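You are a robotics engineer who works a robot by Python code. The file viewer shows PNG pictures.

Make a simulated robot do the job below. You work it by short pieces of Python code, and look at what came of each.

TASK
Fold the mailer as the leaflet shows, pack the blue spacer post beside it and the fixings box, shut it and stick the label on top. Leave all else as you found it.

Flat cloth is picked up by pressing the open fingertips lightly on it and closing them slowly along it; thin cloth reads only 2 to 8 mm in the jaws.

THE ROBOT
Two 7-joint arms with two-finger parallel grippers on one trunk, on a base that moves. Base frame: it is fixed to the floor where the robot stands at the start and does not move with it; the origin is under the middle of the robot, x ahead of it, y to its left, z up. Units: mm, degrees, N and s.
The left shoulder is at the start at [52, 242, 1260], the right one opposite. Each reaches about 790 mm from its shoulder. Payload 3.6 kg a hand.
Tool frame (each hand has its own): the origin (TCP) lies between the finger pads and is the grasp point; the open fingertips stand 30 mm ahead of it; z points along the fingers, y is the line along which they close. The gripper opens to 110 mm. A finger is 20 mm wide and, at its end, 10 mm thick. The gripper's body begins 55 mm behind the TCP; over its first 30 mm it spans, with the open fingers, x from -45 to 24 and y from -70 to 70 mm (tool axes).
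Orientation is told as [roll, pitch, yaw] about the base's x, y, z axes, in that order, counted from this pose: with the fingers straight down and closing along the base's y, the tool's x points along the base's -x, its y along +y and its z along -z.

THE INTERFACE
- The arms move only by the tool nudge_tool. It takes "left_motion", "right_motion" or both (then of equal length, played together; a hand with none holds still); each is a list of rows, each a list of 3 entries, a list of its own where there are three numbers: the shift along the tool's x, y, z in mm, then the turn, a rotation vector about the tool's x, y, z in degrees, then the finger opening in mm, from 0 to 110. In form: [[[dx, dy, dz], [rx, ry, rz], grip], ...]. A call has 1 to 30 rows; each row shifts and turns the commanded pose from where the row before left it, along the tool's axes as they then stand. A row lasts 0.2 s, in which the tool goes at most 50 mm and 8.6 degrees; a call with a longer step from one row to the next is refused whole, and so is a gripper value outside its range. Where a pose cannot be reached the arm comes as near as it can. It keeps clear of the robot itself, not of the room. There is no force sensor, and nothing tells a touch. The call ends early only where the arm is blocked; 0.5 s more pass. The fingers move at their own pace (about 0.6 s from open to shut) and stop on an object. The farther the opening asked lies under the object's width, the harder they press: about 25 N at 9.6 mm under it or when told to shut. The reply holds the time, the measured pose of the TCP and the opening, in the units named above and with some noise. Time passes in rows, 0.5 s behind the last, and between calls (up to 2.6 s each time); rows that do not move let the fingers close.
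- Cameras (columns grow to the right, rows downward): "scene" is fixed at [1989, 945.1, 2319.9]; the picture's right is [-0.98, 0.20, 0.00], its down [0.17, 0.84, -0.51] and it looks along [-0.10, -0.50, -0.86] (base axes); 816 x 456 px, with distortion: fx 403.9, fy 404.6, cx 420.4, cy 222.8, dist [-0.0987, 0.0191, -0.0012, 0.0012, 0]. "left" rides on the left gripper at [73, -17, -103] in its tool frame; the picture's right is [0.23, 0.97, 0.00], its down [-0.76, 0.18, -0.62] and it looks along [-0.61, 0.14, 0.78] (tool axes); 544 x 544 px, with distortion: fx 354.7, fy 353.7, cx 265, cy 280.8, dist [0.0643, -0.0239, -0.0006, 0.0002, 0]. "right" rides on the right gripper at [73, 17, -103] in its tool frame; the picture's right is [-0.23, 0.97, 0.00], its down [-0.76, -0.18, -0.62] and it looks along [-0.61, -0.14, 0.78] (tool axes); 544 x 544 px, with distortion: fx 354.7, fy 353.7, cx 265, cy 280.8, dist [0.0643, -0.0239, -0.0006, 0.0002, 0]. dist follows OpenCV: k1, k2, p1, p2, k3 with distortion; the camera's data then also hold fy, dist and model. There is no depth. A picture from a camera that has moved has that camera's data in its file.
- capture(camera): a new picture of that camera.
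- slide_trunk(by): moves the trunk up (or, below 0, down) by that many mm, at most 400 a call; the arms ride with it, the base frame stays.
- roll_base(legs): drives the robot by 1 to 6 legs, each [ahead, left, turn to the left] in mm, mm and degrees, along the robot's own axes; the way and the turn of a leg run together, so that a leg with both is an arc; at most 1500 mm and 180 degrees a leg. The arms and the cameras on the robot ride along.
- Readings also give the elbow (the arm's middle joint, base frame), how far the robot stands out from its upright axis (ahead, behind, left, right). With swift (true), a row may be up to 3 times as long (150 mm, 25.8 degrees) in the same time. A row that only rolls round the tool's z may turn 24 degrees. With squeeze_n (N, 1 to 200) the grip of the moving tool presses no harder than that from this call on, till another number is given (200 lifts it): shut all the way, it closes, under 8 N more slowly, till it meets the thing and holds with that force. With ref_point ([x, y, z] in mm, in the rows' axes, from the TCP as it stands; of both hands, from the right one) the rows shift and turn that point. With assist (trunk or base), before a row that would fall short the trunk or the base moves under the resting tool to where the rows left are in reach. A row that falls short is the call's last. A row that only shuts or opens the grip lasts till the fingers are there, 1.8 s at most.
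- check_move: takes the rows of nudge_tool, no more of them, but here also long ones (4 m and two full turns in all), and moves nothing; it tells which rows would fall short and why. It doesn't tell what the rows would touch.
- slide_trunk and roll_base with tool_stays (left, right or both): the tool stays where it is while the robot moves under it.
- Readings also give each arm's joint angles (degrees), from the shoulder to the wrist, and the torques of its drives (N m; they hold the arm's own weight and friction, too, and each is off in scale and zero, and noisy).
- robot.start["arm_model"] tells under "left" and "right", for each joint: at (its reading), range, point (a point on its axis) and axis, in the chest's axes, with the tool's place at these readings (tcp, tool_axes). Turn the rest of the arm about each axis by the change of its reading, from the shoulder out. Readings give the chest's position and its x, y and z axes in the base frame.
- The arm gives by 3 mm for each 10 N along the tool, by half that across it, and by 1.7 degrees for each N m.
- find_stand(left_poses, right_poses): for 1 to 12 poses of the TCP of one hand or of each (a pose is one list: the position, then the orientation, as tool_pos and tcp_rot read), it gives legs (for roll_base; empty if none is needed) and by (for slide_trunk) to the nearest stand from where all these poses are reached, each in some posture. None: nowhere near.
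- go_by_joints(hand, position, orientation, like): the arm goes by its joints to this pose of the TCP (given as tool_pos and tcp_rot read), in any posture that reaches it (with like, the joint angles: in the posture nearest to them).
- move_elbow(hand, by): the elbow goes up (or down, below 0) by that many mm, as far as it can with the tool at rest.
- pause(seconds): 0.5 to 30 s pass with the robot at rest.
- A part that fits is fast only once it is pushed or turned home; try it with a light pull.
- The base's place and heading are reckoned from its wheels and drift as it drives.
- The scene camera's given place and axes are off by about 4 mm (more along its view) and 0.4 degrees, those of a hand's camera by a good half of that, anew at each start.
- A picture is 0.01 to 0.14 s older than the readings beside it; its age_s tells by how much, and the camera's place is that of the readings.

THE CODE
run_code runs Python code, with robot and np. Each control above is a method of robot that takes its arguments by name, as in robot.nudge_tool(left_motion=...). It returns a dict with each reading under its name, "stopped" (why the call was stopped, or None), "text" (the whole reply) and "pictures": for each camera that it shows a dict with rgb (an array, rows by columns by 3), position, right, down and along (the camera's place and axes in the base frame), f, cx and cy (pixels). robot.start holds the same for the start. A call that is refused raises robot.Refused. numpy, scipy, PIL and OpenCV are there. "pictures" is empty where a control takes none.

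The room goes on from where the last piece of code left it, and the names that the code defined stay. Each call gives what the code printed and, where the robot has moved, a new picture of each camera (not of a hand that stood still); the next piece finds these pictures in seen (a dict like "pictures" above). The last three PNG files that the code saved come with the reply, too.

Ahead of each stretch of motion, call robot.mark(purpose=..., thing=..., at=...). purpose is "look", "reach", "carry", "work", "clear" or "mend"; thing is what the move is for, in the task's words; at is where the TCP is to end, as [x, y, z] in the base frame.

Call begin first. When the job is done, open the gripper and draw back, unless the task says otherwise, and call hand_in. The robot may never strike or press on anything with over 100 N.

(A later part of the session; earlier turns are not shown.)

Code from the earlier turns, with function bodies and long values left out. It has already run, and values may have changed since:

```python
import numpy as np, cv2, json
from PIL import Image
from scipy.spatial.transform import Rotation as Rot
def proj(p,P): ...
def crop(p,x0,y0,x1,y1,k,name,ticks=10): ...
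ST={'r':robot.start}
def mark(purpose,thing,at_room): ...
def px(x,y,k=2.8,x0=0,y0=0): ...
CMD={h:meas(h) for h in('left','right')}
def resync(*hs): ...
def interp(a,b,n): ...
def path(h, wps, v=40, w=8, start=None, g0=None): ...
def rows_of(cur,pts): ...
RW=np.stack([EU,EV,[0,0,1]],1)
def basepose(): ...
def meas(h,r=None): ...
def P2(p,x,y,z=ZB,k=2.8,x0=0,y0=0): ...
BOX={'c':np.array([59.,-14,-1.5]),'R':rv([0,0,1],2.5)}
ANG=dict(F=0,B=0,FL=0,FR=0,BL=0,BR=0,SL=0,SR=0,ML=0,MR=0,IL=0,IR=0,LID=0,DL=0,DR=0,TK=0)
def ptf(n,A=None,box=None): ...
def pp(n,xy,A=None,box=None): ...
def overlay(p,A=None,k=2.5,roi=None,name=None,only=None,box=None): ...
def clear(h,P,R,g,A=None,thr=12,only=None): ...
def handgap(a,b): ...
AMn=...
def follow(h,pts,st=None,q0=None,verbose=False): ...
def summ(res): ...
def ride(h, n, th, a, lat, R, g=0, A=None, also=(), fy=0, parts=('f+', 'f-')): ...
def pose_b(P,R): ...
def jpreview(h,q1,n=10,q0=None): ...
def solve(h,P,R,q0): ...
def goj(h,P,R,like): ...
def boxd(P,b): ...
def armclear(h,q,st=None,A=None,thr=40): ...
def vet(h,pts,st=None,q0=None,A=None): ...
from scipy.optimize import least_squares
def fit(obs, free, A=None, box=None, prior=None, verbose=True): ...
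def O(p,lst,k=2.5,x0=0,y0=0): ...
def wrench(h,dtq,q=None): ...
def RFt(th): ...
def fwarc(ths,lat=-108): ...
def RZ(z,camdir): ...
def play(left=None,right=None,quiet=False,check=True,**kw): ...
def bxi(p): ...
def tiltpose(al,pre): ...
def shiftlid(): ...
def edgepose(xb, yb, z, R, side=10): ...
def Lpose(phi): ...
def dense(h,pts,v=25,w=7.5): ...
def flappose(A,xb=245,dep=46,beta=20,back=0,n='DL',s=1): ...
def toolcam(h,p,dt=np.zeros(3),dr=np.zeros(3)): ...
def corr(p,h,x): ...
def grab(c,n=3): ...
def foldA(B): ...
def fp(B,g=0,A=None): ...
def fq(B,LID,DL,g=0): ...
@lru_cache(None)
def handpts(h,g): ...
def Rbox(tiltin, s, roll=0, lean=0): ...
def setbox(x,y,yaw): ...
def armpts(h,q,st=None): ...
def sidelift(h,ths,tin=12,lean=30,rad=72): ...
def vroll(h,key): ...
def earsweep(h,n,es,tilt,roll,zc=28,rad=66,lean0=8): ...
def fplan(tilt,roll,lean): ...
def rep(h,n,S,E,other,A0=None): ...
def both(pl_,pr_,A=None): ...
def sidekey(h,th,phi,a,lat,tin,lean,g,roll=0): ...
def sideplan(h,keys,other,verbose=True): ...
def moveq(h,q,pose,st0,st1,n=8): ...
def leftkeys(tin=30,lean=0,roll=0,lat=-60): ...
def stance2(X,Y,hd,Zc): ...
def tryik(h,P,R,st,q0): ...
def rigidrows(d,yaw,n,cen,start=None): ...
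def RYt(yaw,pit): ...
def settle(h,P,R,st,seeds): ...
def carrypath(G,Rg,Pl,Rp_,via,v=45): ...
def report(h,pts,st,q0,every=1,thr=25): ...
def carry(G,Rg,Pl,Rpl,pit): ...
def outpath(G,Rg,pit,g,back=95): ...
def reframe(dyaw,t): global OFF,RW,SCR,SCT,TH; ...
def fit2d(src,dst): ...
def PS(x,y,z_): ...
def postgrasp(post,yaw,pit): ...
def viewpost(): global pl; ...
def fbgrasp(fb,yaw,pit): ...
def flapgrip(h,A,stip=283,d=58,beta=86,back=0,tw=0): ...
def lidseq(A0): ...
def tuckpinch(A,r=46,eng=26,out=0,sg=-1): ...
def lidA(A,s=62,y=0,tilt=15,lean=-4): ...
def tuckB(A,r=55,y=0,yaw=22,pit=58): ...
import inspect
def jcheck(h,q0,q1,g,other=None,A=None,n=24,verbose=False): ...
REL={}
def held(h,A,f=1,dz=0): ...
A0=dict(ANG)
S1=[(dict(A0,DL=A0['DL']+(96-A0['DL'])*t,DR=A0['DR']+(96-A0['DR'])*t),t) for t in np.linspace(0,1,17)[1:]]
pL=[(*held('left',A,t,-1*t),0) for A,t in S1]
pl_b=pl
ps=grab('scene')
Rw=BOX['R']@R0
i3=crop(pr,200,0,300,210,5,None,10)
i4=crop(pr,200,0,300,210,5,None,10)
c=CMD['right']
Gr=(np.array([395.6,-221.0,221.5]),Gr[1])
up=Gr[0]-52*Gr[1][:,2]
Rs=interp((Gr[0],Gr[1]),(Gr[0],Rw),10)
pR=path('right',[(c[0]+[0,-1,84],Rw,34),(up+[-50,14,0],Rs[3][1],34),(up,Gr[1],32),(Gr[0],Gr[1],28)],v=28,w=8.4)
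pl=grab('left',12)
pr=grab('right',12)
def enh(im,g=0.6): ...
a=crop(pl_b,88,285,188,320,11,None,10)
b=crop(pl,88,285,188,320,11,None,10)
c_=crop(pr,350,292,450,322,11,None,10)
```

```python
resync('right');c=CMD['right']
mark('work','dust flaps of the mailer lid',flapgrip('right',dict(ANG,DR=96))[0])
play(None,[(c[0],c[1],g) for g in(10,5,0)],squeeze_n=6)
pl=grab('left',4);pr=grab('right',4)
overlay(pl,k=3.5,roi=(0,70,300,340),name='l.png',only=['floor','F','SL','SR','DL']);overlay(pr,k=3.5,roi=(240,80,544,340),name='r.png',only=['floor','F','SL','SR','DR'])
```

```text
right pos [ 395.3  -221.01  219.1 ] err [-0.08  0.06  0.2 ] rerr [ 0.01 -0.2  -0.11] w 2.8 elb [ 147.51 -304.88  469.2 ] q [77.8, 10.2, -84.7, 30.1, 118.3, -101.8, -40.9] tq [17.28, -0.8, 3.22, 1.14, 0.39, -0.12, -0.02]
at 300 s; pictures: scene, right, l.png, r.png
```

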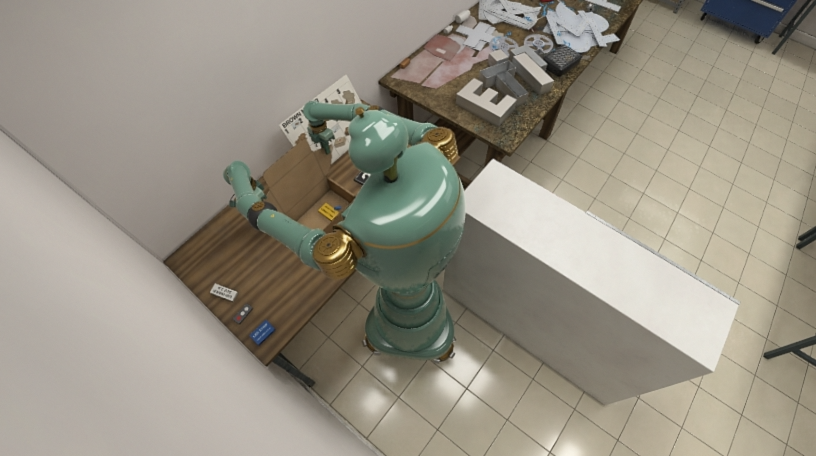

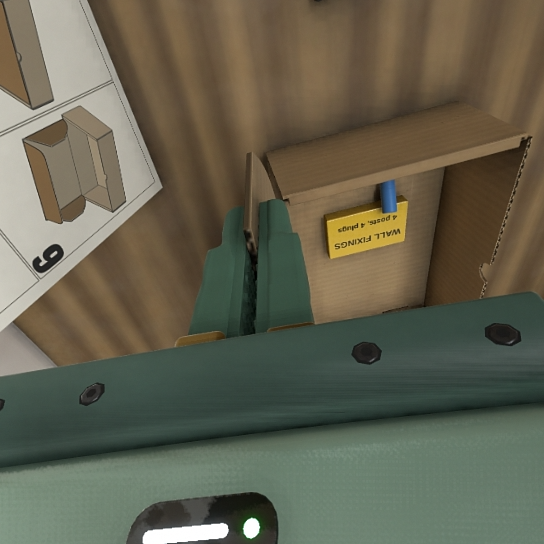

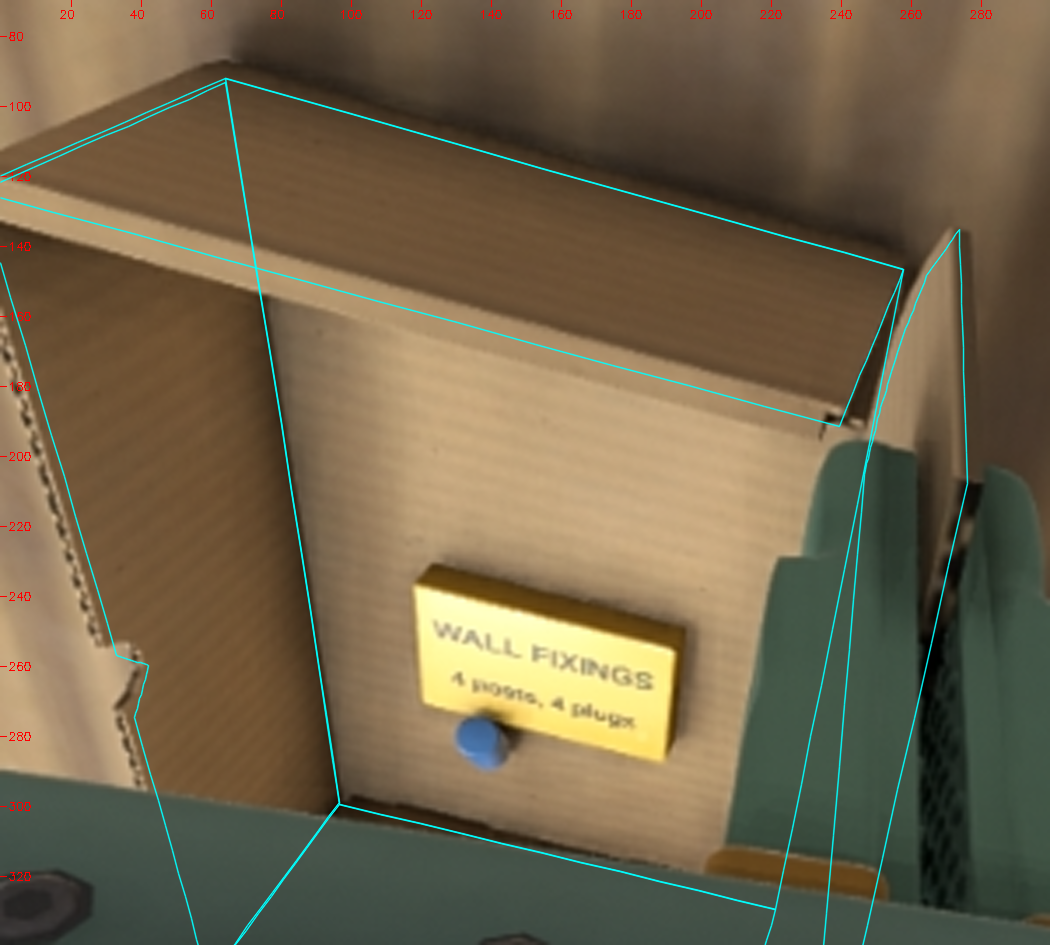

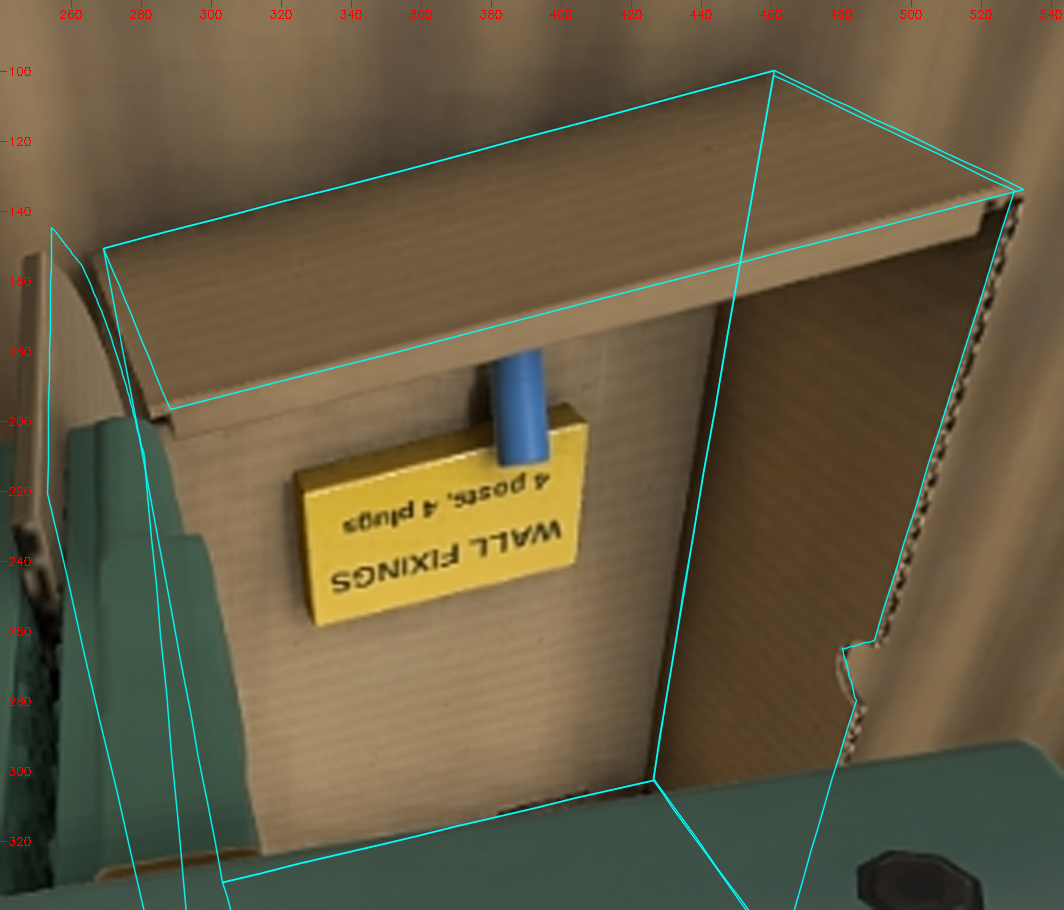

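```python
obs=O(pl,[('floor',(-87,131),(226,66)),('floor',(87,131),(903,258)),('F',(-164,0),(133,653)),('DL',(310,200),(970,482)),('DL',(248,200),(961,231)),('floor',(-87,-124),(342,797))],3.5,0,70)+O(pr,[('floor',(-87,-131),(768,76)),('floor',(87,-131),(97,258)),('F',(-164,0),(841,655)),('DR',(310,-200),(24,530)),('DR',(248,-200),(34,256)),('floor',(-87,124),(652,781))],3.5,240,80)
A,b=fit(obs,['x','y','yaw','B','LID','DL','DR','F'])
for h,p,uvs in(('left',pl,[px(970,482,3.5,0,70),px(961,231,3.5,0,70)]),('right',pr,[px(24,530,3.5,240,80),px(34,256,3.5,240,80)])):
    P,R=meas(h);Rn,T=ptf('D'+h[0].upper(),A,b)
    print(h,'tcp in flap',Rn.T@(P-T),'rot',Rot.from_matrix(R.T@Rn@REL[h][1]).as_rotvec(degrees=True))
```

```text
{'x': 279.5, 'y': -37.9, 'yaw': 0.6, 'B': 97.6, 'LID': -15.2, 'DL': -15.2, 'DR': -17.7, 'F': 87.6} res [2.05 1.97 2.48 1.04 0.35 2.18 0.31 1.3  2.76 0.34 2.   3.13]
left tcp in flap [315.94 182.54  -5.93] rot [ 0.84 -0.16 13.44]
right tcp in flap [ 312.82 -187.73   -0.9 ] rot [ -1.04  -0.03 -15.31]
at 300 s; pictures: none, as the robot has not moved
```

```python
def fit2(obs,free,extra,A=None,box=None,prior={}):
    A=dict(A or ANG);box=box or BOX
    e=Rot.from_matrix(box['R']).as_euler('xyz',degrees=True);v0=dict(A,x=box['c'][0],y=box['c'][1],z=box['c'][2],roll=e[0],pitch=e[1],yaw=e[2])
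    def unpack(x):
        v=dict(v0,**dict(zip(free,x)));return {k:v[k] for k in A},{'c':np.array([v['x'],v['y'],v['z']]),'R':Rot.from_euler('xyz',[v['roll'],v['pitch'],v['yaw']],degrees=True).as_matrix()}
    def f(x):
        a,b=unpack(x);return np.concatenate([proj(p,pp(n,xy,a,b))[0]-uv for p,n,xy,uv in obs]+[extra(a,b)]+[(x-np.array([v0[k] for k in free]))*np.array([prior.get(k,0.003) for k in free])])
    s_=least_squares(f,[v0[k] for k in free],loss='soft_l1')
    print({k:round(float(x),1) for k,x in zip(free,s_.x)},'res',np.linalg.norm(f(s_.x)[:2*len(obs)].reshape(-1,2),axis=1),extra(*unpack(s_.x)))
    return unpack(s_.x)
def jaws(a,b,hs=('left','right')):
    o=[]
    for h in hs:
        P,R=meas(h);Rn,T=ptf('D'+h[0].upper(),a,b);o+=[(P-T)@Rn[:,2],57*Rn[:,2]@R[:,0],57*Rn[:,2]@R[:,2]]
    return np.array(o)*1.5
A,b=fit2(obs,['x','y','z','yaw','B','LID','DL','DR','F'],jaws,prior={'z':1})
for h in('left','right'):
    P,R=meas(h);Rn,T=ptf('D'+h[0].upper(),A,b)
    print(h,'tcp in flap',Rn.T@(P-T),'rot',Rot.from_matrix(R.T@Rn@REL[h][1]).as_rotvec(degrees=True))
for h,p,uvs in(('left',pl,[px(970,482,3.5,0,70),px(961,231,3.5,0,70)]),('right',pr,[px(24,530,3.5,240,80),px(34,256,3.5,240,80)])):
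    print(h,[proj(p,pp('D'+h[0].upper(),(s_,200*(1 if h=='left' else -1)),A,b))[0]-uv for s_,uv in zip((310,248),uvs)])
```

```text
{'x': 280.5, 'y': -37.9, 'z': 0.3, 'yaw': 0.6, 'B': 85.5, 'LID': -3.0, 'DL': -0.6, 'DR': -2.6, 'F': 87.3} res [3.05 3.19 3.44 0.68 2.45 1.   1.29 0.4  3.19 0.41 1.09 1.89] [-3.01 -1.31  0.19  1.79  0.95  0.03]
left tcp in flap [310.61 178.81  -2.01] rot [-0.17 -0.17 -1.12]
right tcp in flap [ 307.45 -184.45    1.19] rot [ 0.08 -0.02 -0.28]
left [array([ 0.55, -0.41]), array([ 0.59, -2.38])]
right [array([ 0.31, -0.26]), array([ 0.16, -1.08])]
at 300 s; pictures: none, as the robot has not moved
```

```python
ANG.update(A);BOX.update(b);BOX['c'][2]=-1.2
resync('left','right');OFF={}
for h in('left','right'):
    P,R=meas(h);Rn,T=ptf('D'+h[0].upper());p=Rn.T@(P-T);p[2]=0;REL[h]=(p,Rn.T@R);OFF[h]=P-(T+Rn@p)
print(OFF)
def held(h,A,dz=0):
    Rn,T=ptf('D'+h[0].upper(),A);return T+Rn@REL[h][0]+OFF[h]+[0,0,dz],Rn@REL[h][1]
A0=dict(ANG);S1=[(dict(A0,DL=A0['DL']+(96-A0['DL'])*t,DR=A0['DR']+(96-A0['DR'])*t),t) for t in np.linspace(0,1,17)[1:]]
pL=[(*held('left',A,-0.5*t),0) for A,t in S1];pR=[(*held('right',A,-0.5*t),0) for A,t in S1]
if play(pL,pR,squeeze_n=14): ANG.update(S1[-1][0])
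pl=grab('left',3);pr=grab('right',3);ps=grab('scene',3)
overlay(pl,k=2,name='l.png');overlay(pr,k=2,name='r.png');crop(ps,250,120,390,260,7,'s.png',ticks=20);
```

```text
Traceback (most recent call last):
  File "code192", line 5, in <module>
    P,R=meas(h);Rn,T=ptf('D'+h[0].upper());p=Rn.T@(P-T);p[2]=0;REL[h]=(p,Rn.T@R);OFF[h]=P-(T+Rn@p)
        ~~~~^^^
  File "code16", line 22, in meas
    r=r or ST['r'];return rm(r[h+'_tool_pos']),RW.T@Rbase(r[h+'_tcp_rot'])
                          ~~^^^^^^^^^^^^^^^^^^
  File "code16", line 7, in rm
    def rm(P): return np.array(P,float)@RW-OFF
                      ~~~~~~~~~~~~~~~~~~~~^~~~
TypeError: unsupported operand type(s) for -: 'float' and 'dict'
at 300 s; pictures: none, as the robot has not moved
```

```python
r=ST['r']
o1=np.array(r['left_tool_pos'],float)@RW-CMD['left'][0];o2=np.array(r['right_tool_pos'],float)@RW-CMD['right'][0]
print(o1,o2);OFF=o1
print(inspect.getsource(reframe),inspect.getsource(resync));print(basepose(),meas('left')[0],meas('right')[0])
```

```text
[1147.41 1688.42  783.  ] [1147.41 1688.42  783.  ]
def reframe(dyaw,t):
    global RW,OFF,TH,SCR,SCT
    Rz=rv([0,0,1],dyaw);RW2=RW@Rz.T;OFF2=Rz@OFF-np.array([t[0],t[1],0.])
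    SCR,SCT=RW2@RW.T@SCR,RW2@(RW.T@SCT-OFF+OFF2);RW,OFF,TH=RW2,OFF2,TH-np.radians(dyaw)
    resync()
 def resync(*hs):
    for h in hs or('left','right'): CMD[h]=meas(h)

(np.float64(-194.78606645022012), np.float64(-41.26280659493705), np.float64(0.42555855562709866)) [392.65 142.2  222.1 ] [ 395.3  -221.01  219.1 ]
at 300 s; pictures: none, as the robot has not moved
```

```python
resync('left','right');HOFF={}
for h in('left','right'):
    P,R=meas(h);Rn,T=ptf('D'+h[0].upper());p=Rn.T@(P-T);p[2]=0;REL[h]=(p,Rn.T@R);HOFF[h]=P-(T+Rn@p)
print(HOFF,BOX['c'])
def held(h,A,dz=0):
    Rn,T=ptf('D'+h[0].upper(),A);return T+Rn@REL[h][0]+HOFF[h]+[0,0,dz],Rn@REL[h][1]
A0=dict(ANG);S1=[(dict(A0,DL=A0['DL']+(96-A0['DL'])*t,DR=A0['DR']+(96-A0['DR'])*t),t) for t in np.linspace(0,1,17)[1:]]
pL=[(*held('left',A,-0.5*t),0) for A,t in S1];pR=[(*held('right',A,-0.5*t),0) for A,t in S1]
if play(pL,pR,squeeze_n=14): ANG.update(S1[-1][0])
pl=grab('left',3);pr=grab('right',3);ps=grab('scene',3)
overlay(pl,k=2,name='l.png');overlay(pr,k=2,name='r.png');crop(ps,250,120,390,260,7,'s.png',ticks=20);
```

```text
{'left': array([ 1.8 , -0.  , -0.24]), 'right': array([-1.37, -0.08,  0.18])} [280.49 -37.86  -1.2 ]
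left pos [336.2   79.18 229.  ] err [-0.52  0.36 -0.07] rerr [ 0.1  -0.05 -0.14] w 2.3 elb [147.71 253.48 541.1 ] q [93.5, 13.3, -119.7, 64.3, 129.6, -78.8, 73.8] tq [18.22, 1.46, 5.06, -2.15, 0.14, -0.02, 0.1]
right pos [ 332.04 -154.07  227.2 ] err [ 1.86 -1.23  0.11] rerr [0.1  0.   0.31] w 2.8 elb [ 146.16 -343.98  505.9 ] q [86.5, 17.6, -105.6, 67.5, 119.5, -88.3, 81.7] tq [17.2, 0.91, 6.35, -0.87, -0.23, -0.21, 0.09]
at 304 s; pictures: scene, right, left, l.png, r.png, s.png
```

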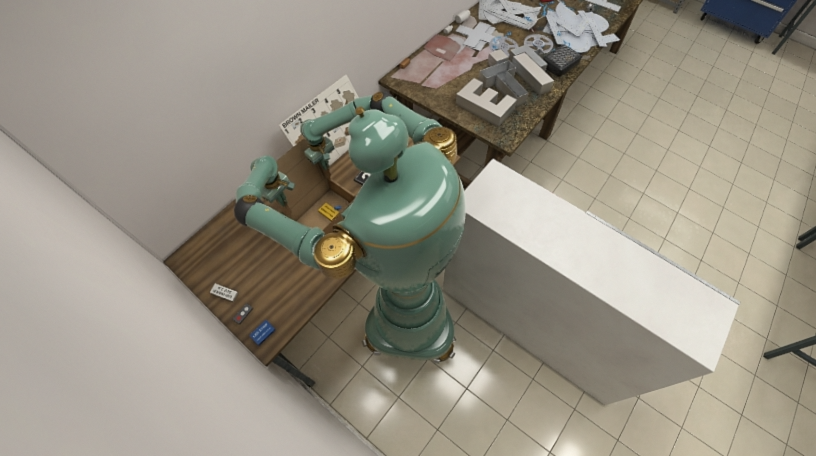

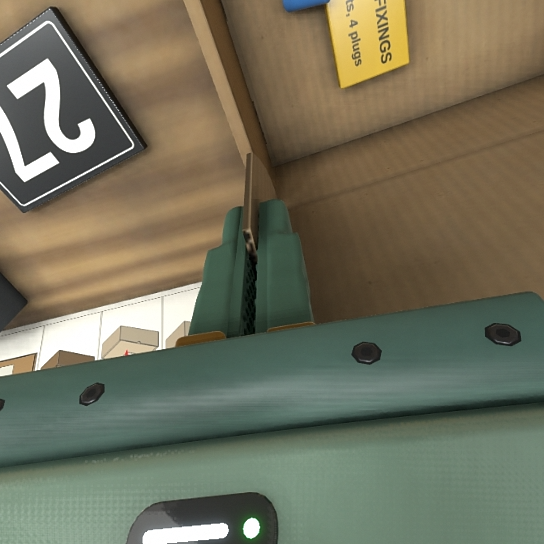

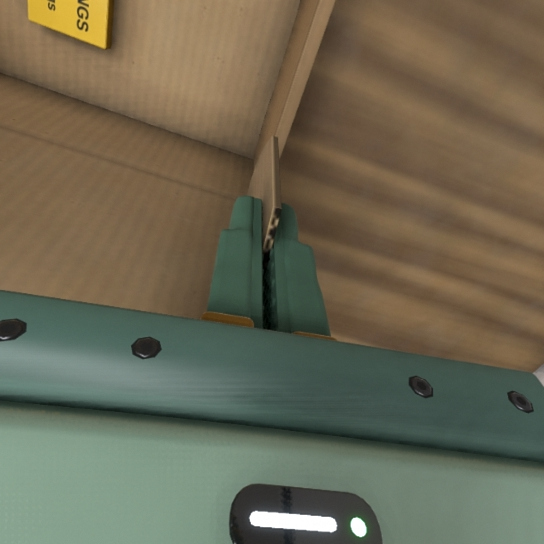

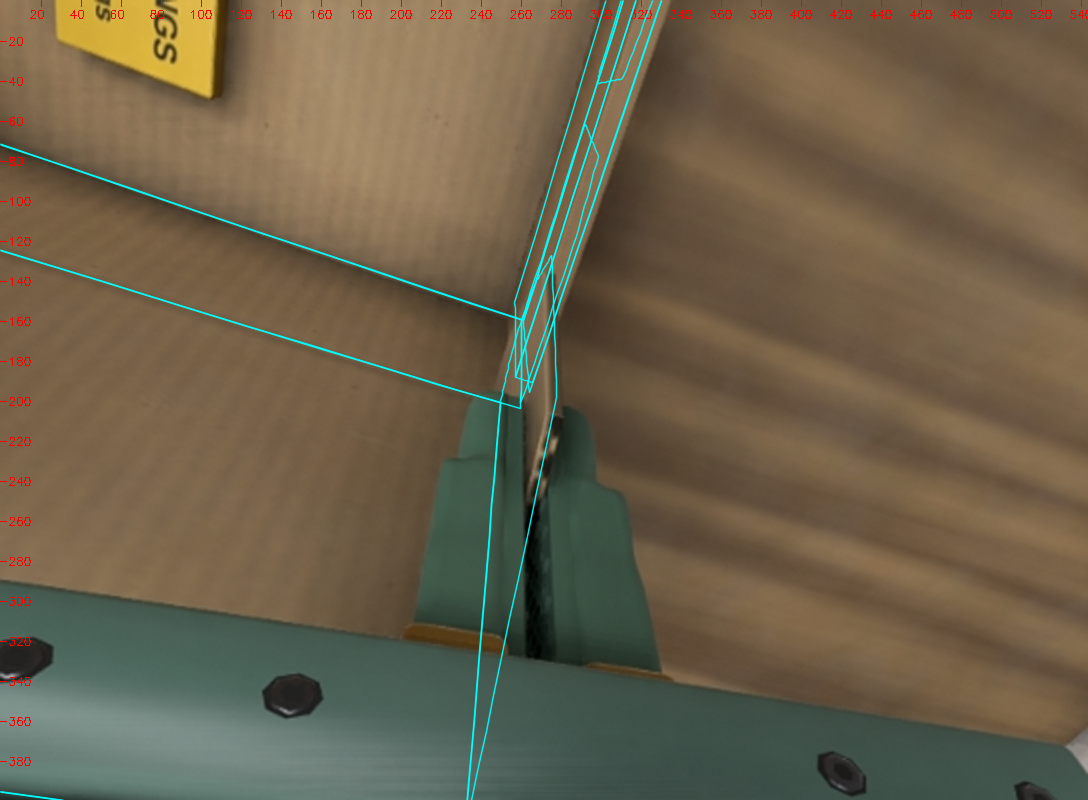

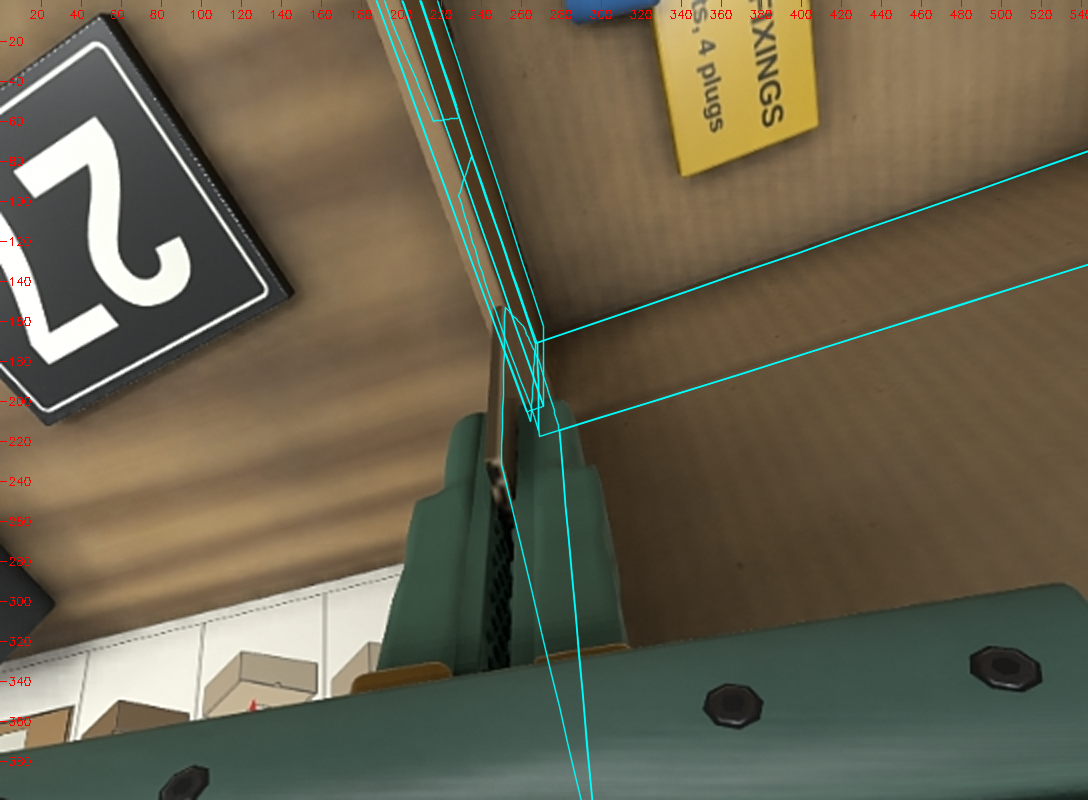

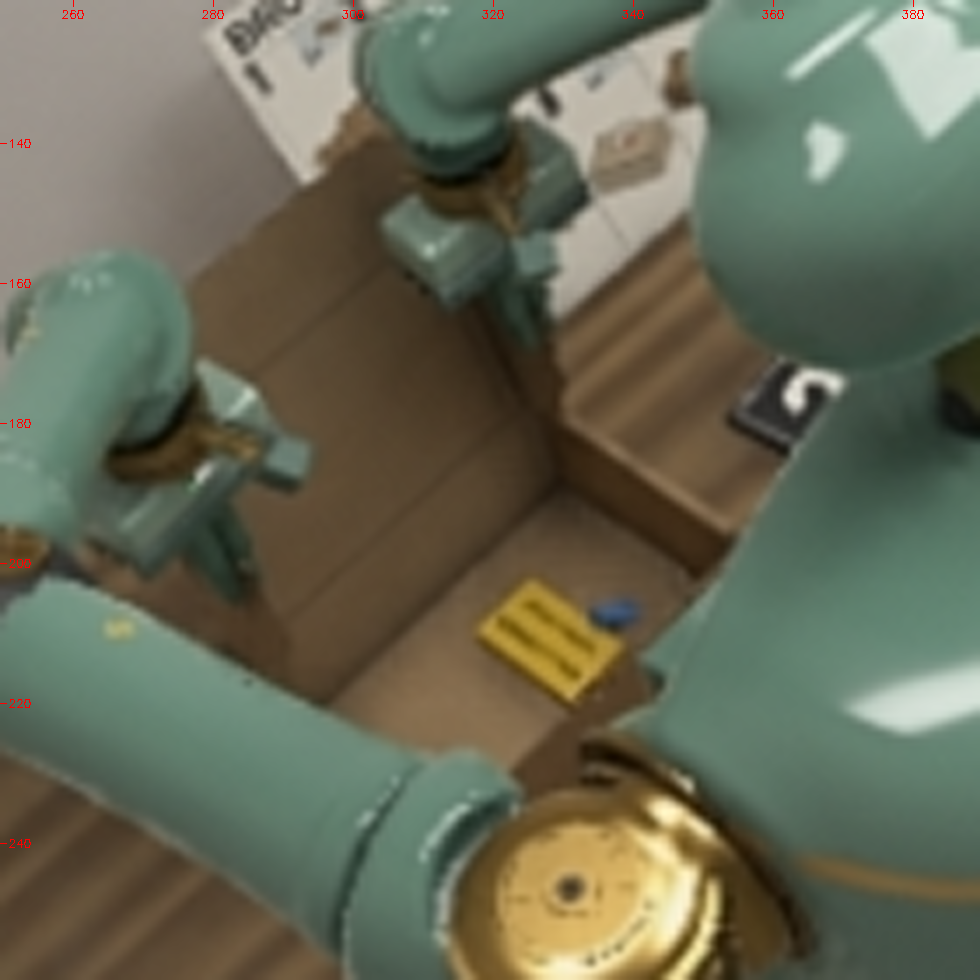

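```python
print('crease',P2(pl,0,250,87,2),P2(pl,460,386,87,2),P2(pr,600,404,87,2),P2(pr,1080,244,87,2))
print('floor',P2(pl,0,146,-0.5,2),P2(pl,500,316,-0.5,2),P2(pr,560,330,-0.5,2),P2(pr,1080,152,-0.5,2), pp('B',(176,0)))
resync('left','right')
ANG.update(B=87,LID=-4.2)
for h in('left','right'):
    P,R=meas(h);Rn,T=ptf('D'+h[0].upper());p=Rn.T@(P-T);HOFF[h]=np.zeros(3);REL[h]=(p,Rn.T@R);print(h,p)
A0=dict(ANG);S2=[]
for t in np.linspace(0,1,15)[1:]:
    tot=A0['B']+A0['LID']+(140.5-A0['B']-A0['LID'])*t;Bv=A0['B']+(90-A0['B'])*min(1,3*t);S2.append((dict(A0,B=Bv,LID=tot-Bv),t))
pL=[(*held('left',A,-1.0*min(1,3*t)),0) for A,t in S2];pR=[(*held('right',A,-1.0*min(1,3*t)),0) for A,t in S2]
rl=follow('left',pL);rr=follow('right',pR)
for (A,t),a,b,x,y in zip(S2,pL,pR,rl,rr):
    print(round(A['LID']),a[0].round(),b[0].round(),handgap(a,b),x[4].round(),y[4].round(),{k:v for k,v in clear('left',*a,A,thr=12).items() if 'DL' not in k},{k:v for k,v in clear('right',*b,A,thr=12).items() if 'DR' not in k})
print(robot.check_move(left_motion=rows_of(CMD['left'],pL),right_motion=rows_of(CMD['right'],pR))['text'])
print(AMn['left']['rg'])
```

```text
crease [375.17 -76.9   87.  ] [371.85  69.82  87.  ] [ 370.96 -141.62   87.  ] [367.02  11.87  87.  ]
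floor [ 369.02 -120.55   -0.5 ] [367.53  83.36  -0.5 ] [ 366.69 -154.86   -0.5 ] [365.63  57.86  -0.5 ] [[374.43 -36.8   87.53]]
left [311.87 174.38   0.12]
right [ 309.23 -180.8    -0.94]
-1 [325.  79. 226.] [ 321. -154.  224.] 116 [  95.   16. -121.   73.  122.  -73.   79.] [  87.   21. -107.   75.  113.  -83.   86.] {'body:TK': 7.5} {}
3 [314.  79. 222.] [ 310. -154.  219.] 116 [  97.   18. -123.   80.  114.  -68.   85.] [  88.   23. -109.   83.  106.  -79.   91.] {'body:TK': 7.6} {}
6 [304.  79. 218.] [ 300. -154.  215.] 116 [  98.   19. -125.   87.  105.  -64.   92.] [  88.   25. -110.   89.   98.  -76.   97.] {'body:TK': 7.6} {}
10 [294.  79. 213.] [ 290. -155.  209.] 116 [  98.   20. -126.   93.   95.  -62.  101.] [  88.   26. -112.   94.   90.  -74.  103.] {'body:TK': 7.7} {}
13 [284.  79. 207.] [ 281. -155.  203.] 116 [  97.   21. -127.   98.   86.  -62.  109.] [  87.   27. -114.   99.   82.  -73.  110.] {'body:TK': 7.8} {}
18 [276.  78. 201.] [ 273. -155.  196.] 116 [  96.   22. -127.  102.   76.  -63.  118.] [  86.   28. -115.  103.   74.  -74.  117.] {'body:TK': 7.9} {}
22 [268.  78. 194.] [ 265. -155.  189.] 116 [  94.   23. -127.  105.   68.  -67.  126.] [  85.   28. -116.  106.   66.  -75.  123.] {'body:TK': 7.9} {}
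26 [260.  78. 187.] [ 258. -155.  181.] 116 [  91.   24. -126.  107.   61.  -71.  132.] [  83.   29. -117.  108.   59.  -77.  129.] {'body:TK': 8.0} {}
30 [253.  78. 179.] [ 252. -155.  173.] 116 [  88.   24. -126.  109.   54.  -76.  138.] [  80.   29. -118.  110.   52.  -80.  135.] {'body:TK': 8.1} {}
34 [247.  78. 170.] [ 246. -155.  164.] 116 [  84.   25. -126.  110.   48.  -81.  143.] [  77.   29. -119.  111.   45.  -84.  139.] {'body:TK': 8.1} {}
38 [241.  78. 162.] [ 240. -155.  155.] 116 [  80.   25. -125.  110.   42.  -86.  147.] [  74.   29. -119.  111.   39.  -87.  144.] {'body:TK': 8.2} {}
42 [236.  78. 152.] [ 236. -155.  146.] 116 [  75.   25. -124.  110.   36.  -90.  150.] [  70.   28. -119.  110.   33.  -90.  147.] {'body:TK': 8.2} {}
46 [232.  78. 143.] [ 232. -155.  136.] 116 [  70.   26. -123.  109.   30.  -94.  152.] [  66.   28. -119.  108.   27.  -93.  150.] {'body:TK': 8.3} {}
50 [228.  78. 133.] [ 229. -155.  126.] 116 [  66.   26. -122.  107.   24.  -97.  154.] [  62.   28. -119.  106.   20.  -95.  152.] {'body:TK': 8.3} {'f-:MR': 11.1, 'f-:IR': 11.2}
every row is in reach
[[ -66.  170.]
 [ -23.  147.]
 [-147.  147.]
 [   2.  144.]
 [-164.  164.]
 [-164.  164.]
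 [-172.  172.]]
at 304 s; pictures: scene
```

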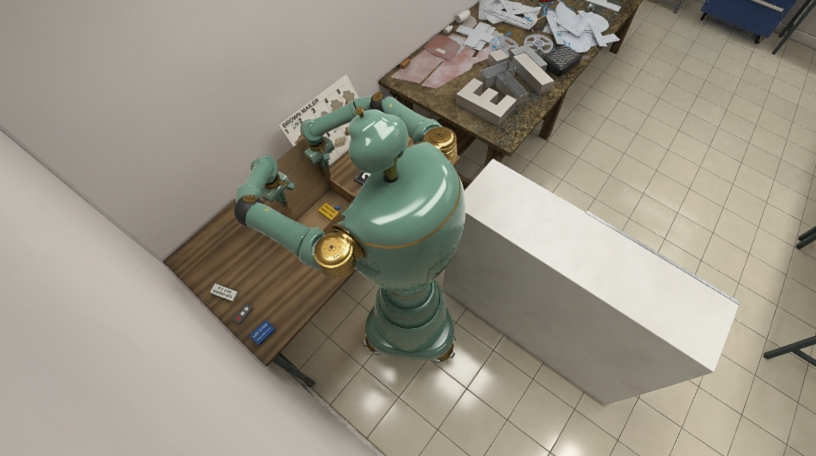

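```python
mark('work','lid of the mailer',pR[-1][0])
if play(pL[:8],pR[:8],squeeze_n=18): ANG.update(S2[7][0])
pl=grab('left',3);pr=grab('right',3);ps=grab('scene',3)
overlay(pl,k=2,name='l.png');overlay(pr,k=2,name='r.png');overlay(ps,roi=(250,120,390,260),k=7,name='s.png');
```

```text
left pos [260.42  78.5  186.1 ] err [ 0.2   0.17 -0.41] rerr [ 0.11 -0.15  0.04] w 2.3 elb [132.64 308.22 522.2 ] q [90.9, 23.8, -126.3, 107.7, 60.7, -71.2, 132.5] tq [14.71, 0.81, 4.86, 0.28, -0.07, -0.33, 0.18]
right pos [ 259.57 -155.77  182.5 ] err [ 1.43 -0.86  1.19] rerr [-0.3  -0.01  0.26] w 2.8 elb [ 127.63 -405.83  483.  ] q [83.3, 28.5, -117.6, 108.3, 59.2, -77.3, 129.0] tq [13.8, 0.98, 5.2, 0.65, -0.22, -0.43, 0.32]
at 306 s; pictures: scene, right, left, l.png, r.png, s.png
```

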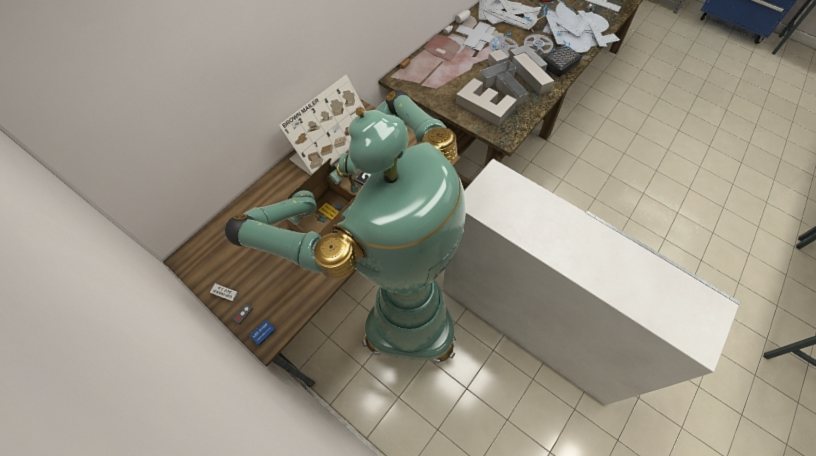

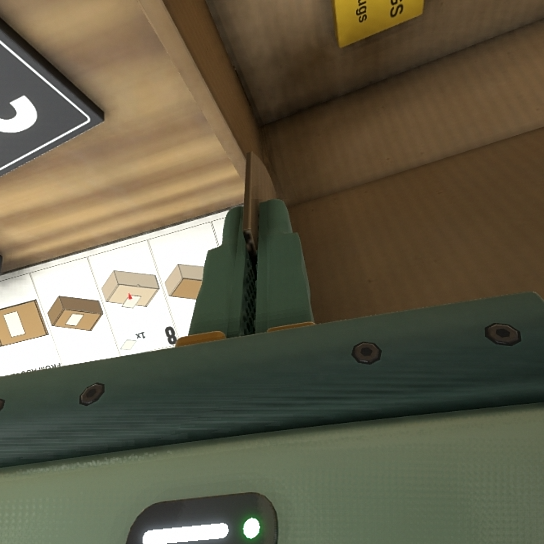

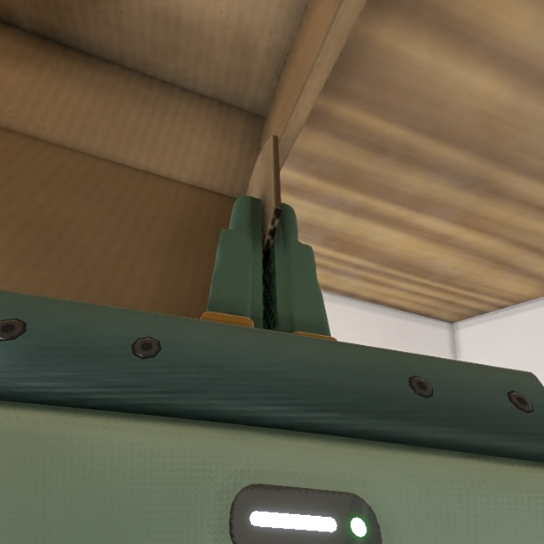

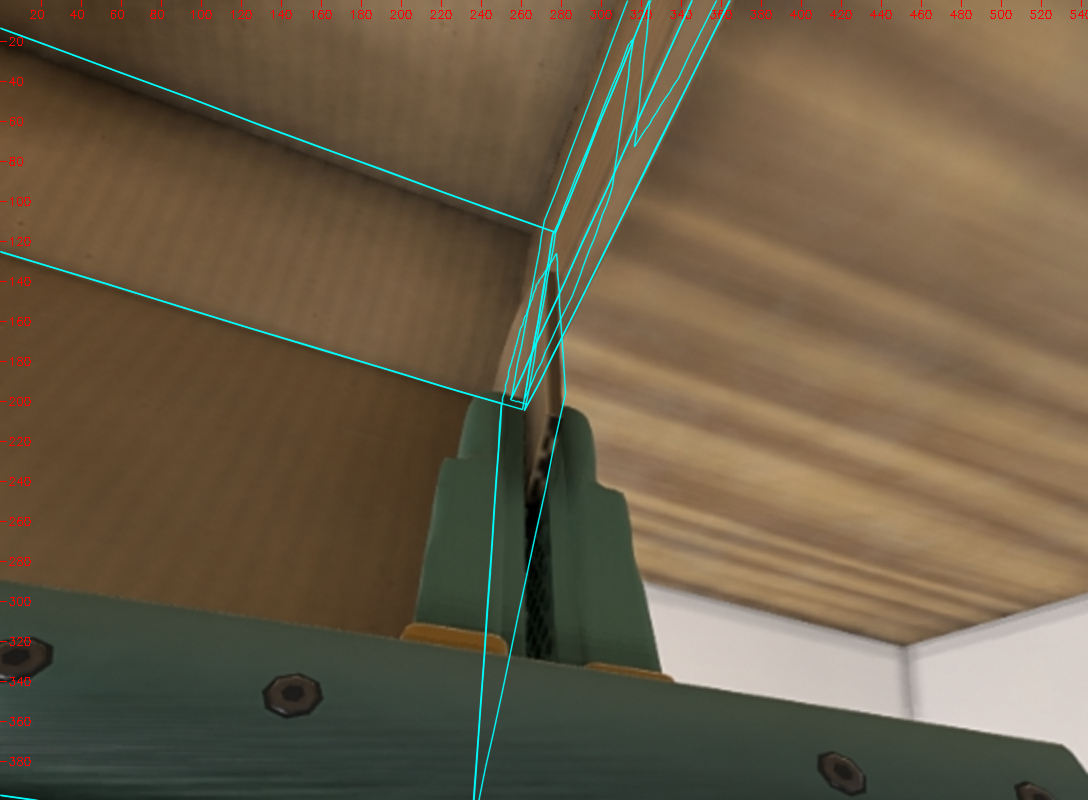

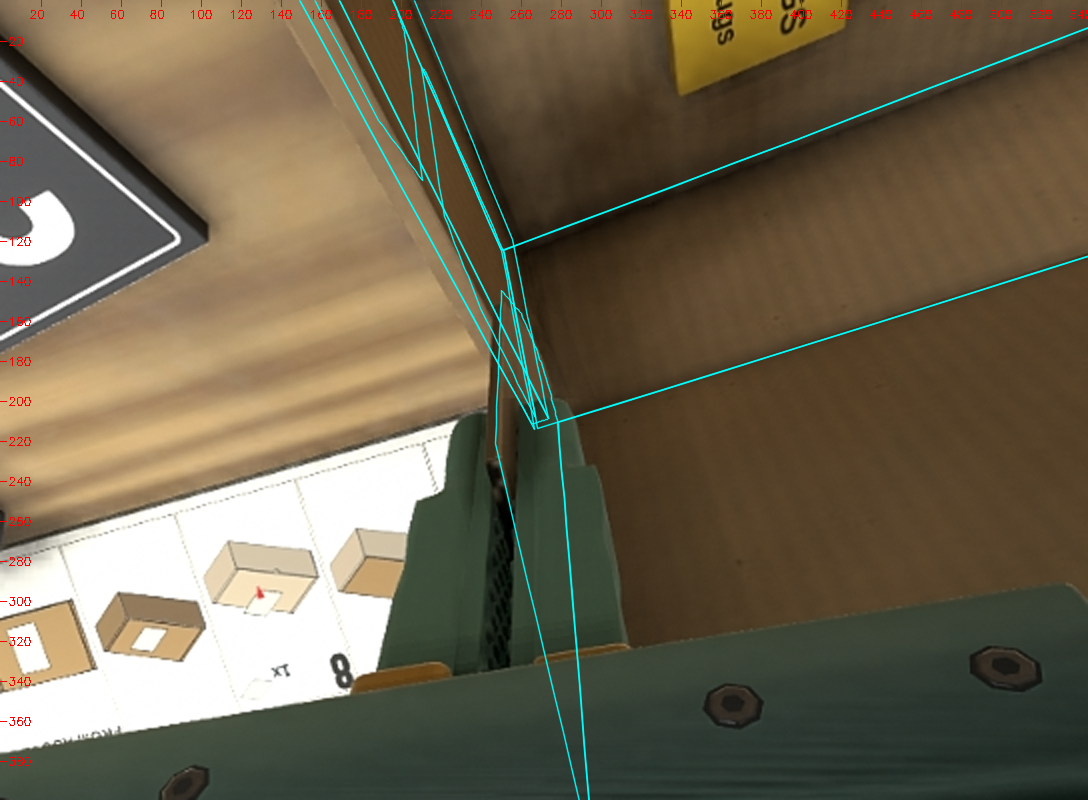

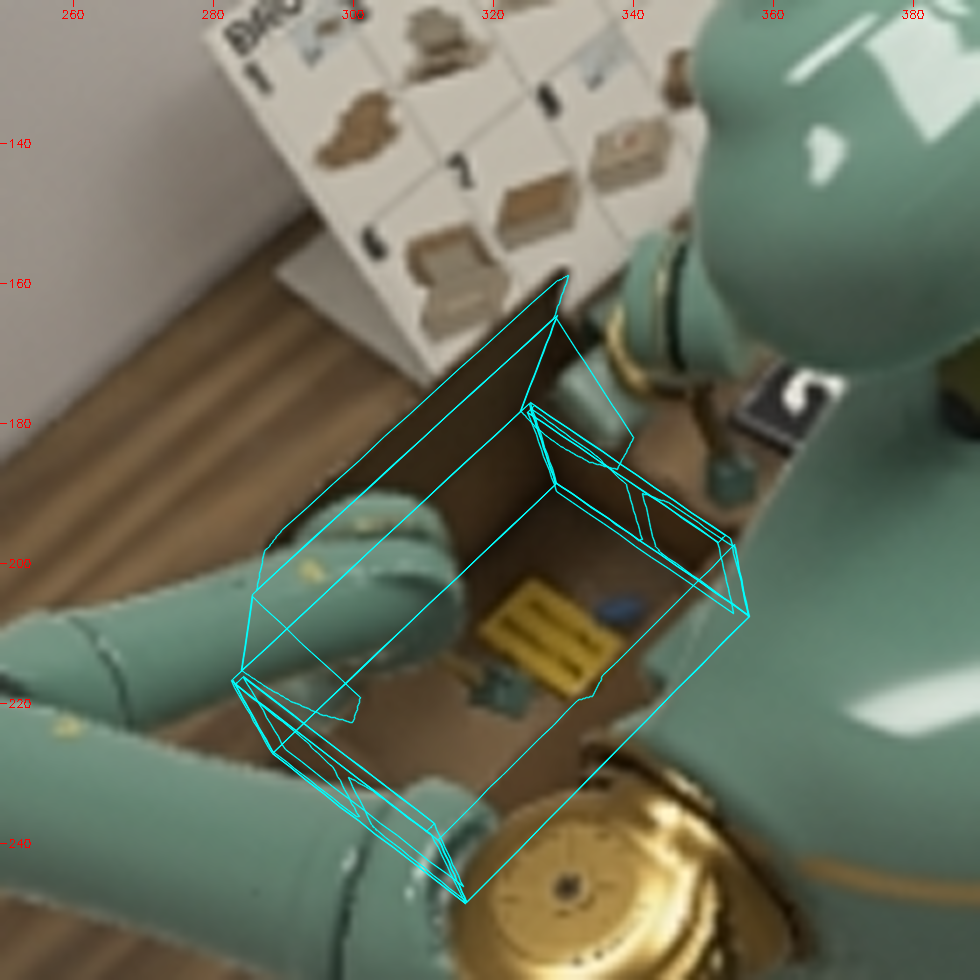

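```python
prLeaf=pr
if play(pL[8:],pR[8:]): ANG.update(S2[-1][0])
pl=grab('left',3);pr=grab('right',3);ps=grab('scene',3)
overlay(pl,k=2,name='l.png');overlay(pr,k=2,name='r.png');overlay(ps,roi=(250,120,390,260),k=7,name='s.png');
```

```text
left pos [229.16  77.6  133.1 ] err [ 0.94 -0.37  0.06] rerr [-0.24  0.05  0.36] w 2.3 elb [ 78.18 326.03 386.4 ] q [61.5, 27.9, -115.9, 107.2, 22.1, -96.6, 149.0] tq [11.88, -0.39, 4.8, 4.07, -0.99, -0.4, -0.04]
right pos [ 229.56 -154.33  127.4 ] err [0.81 0.9  1.05] rerr [-0.08  0.11 -0.03] w 2.3 elb [  76.97 -406.83  378.7 ] q [59.3, 28.8, -114.5, 106.5, 19.4, -95.2, 148.3] tq [10.45, -0.31, 4.99, 4.06, -0.48, -0.11, 0.0]
at 308 s; pictures: scene, right, left, l.png, r.png, s.png
```

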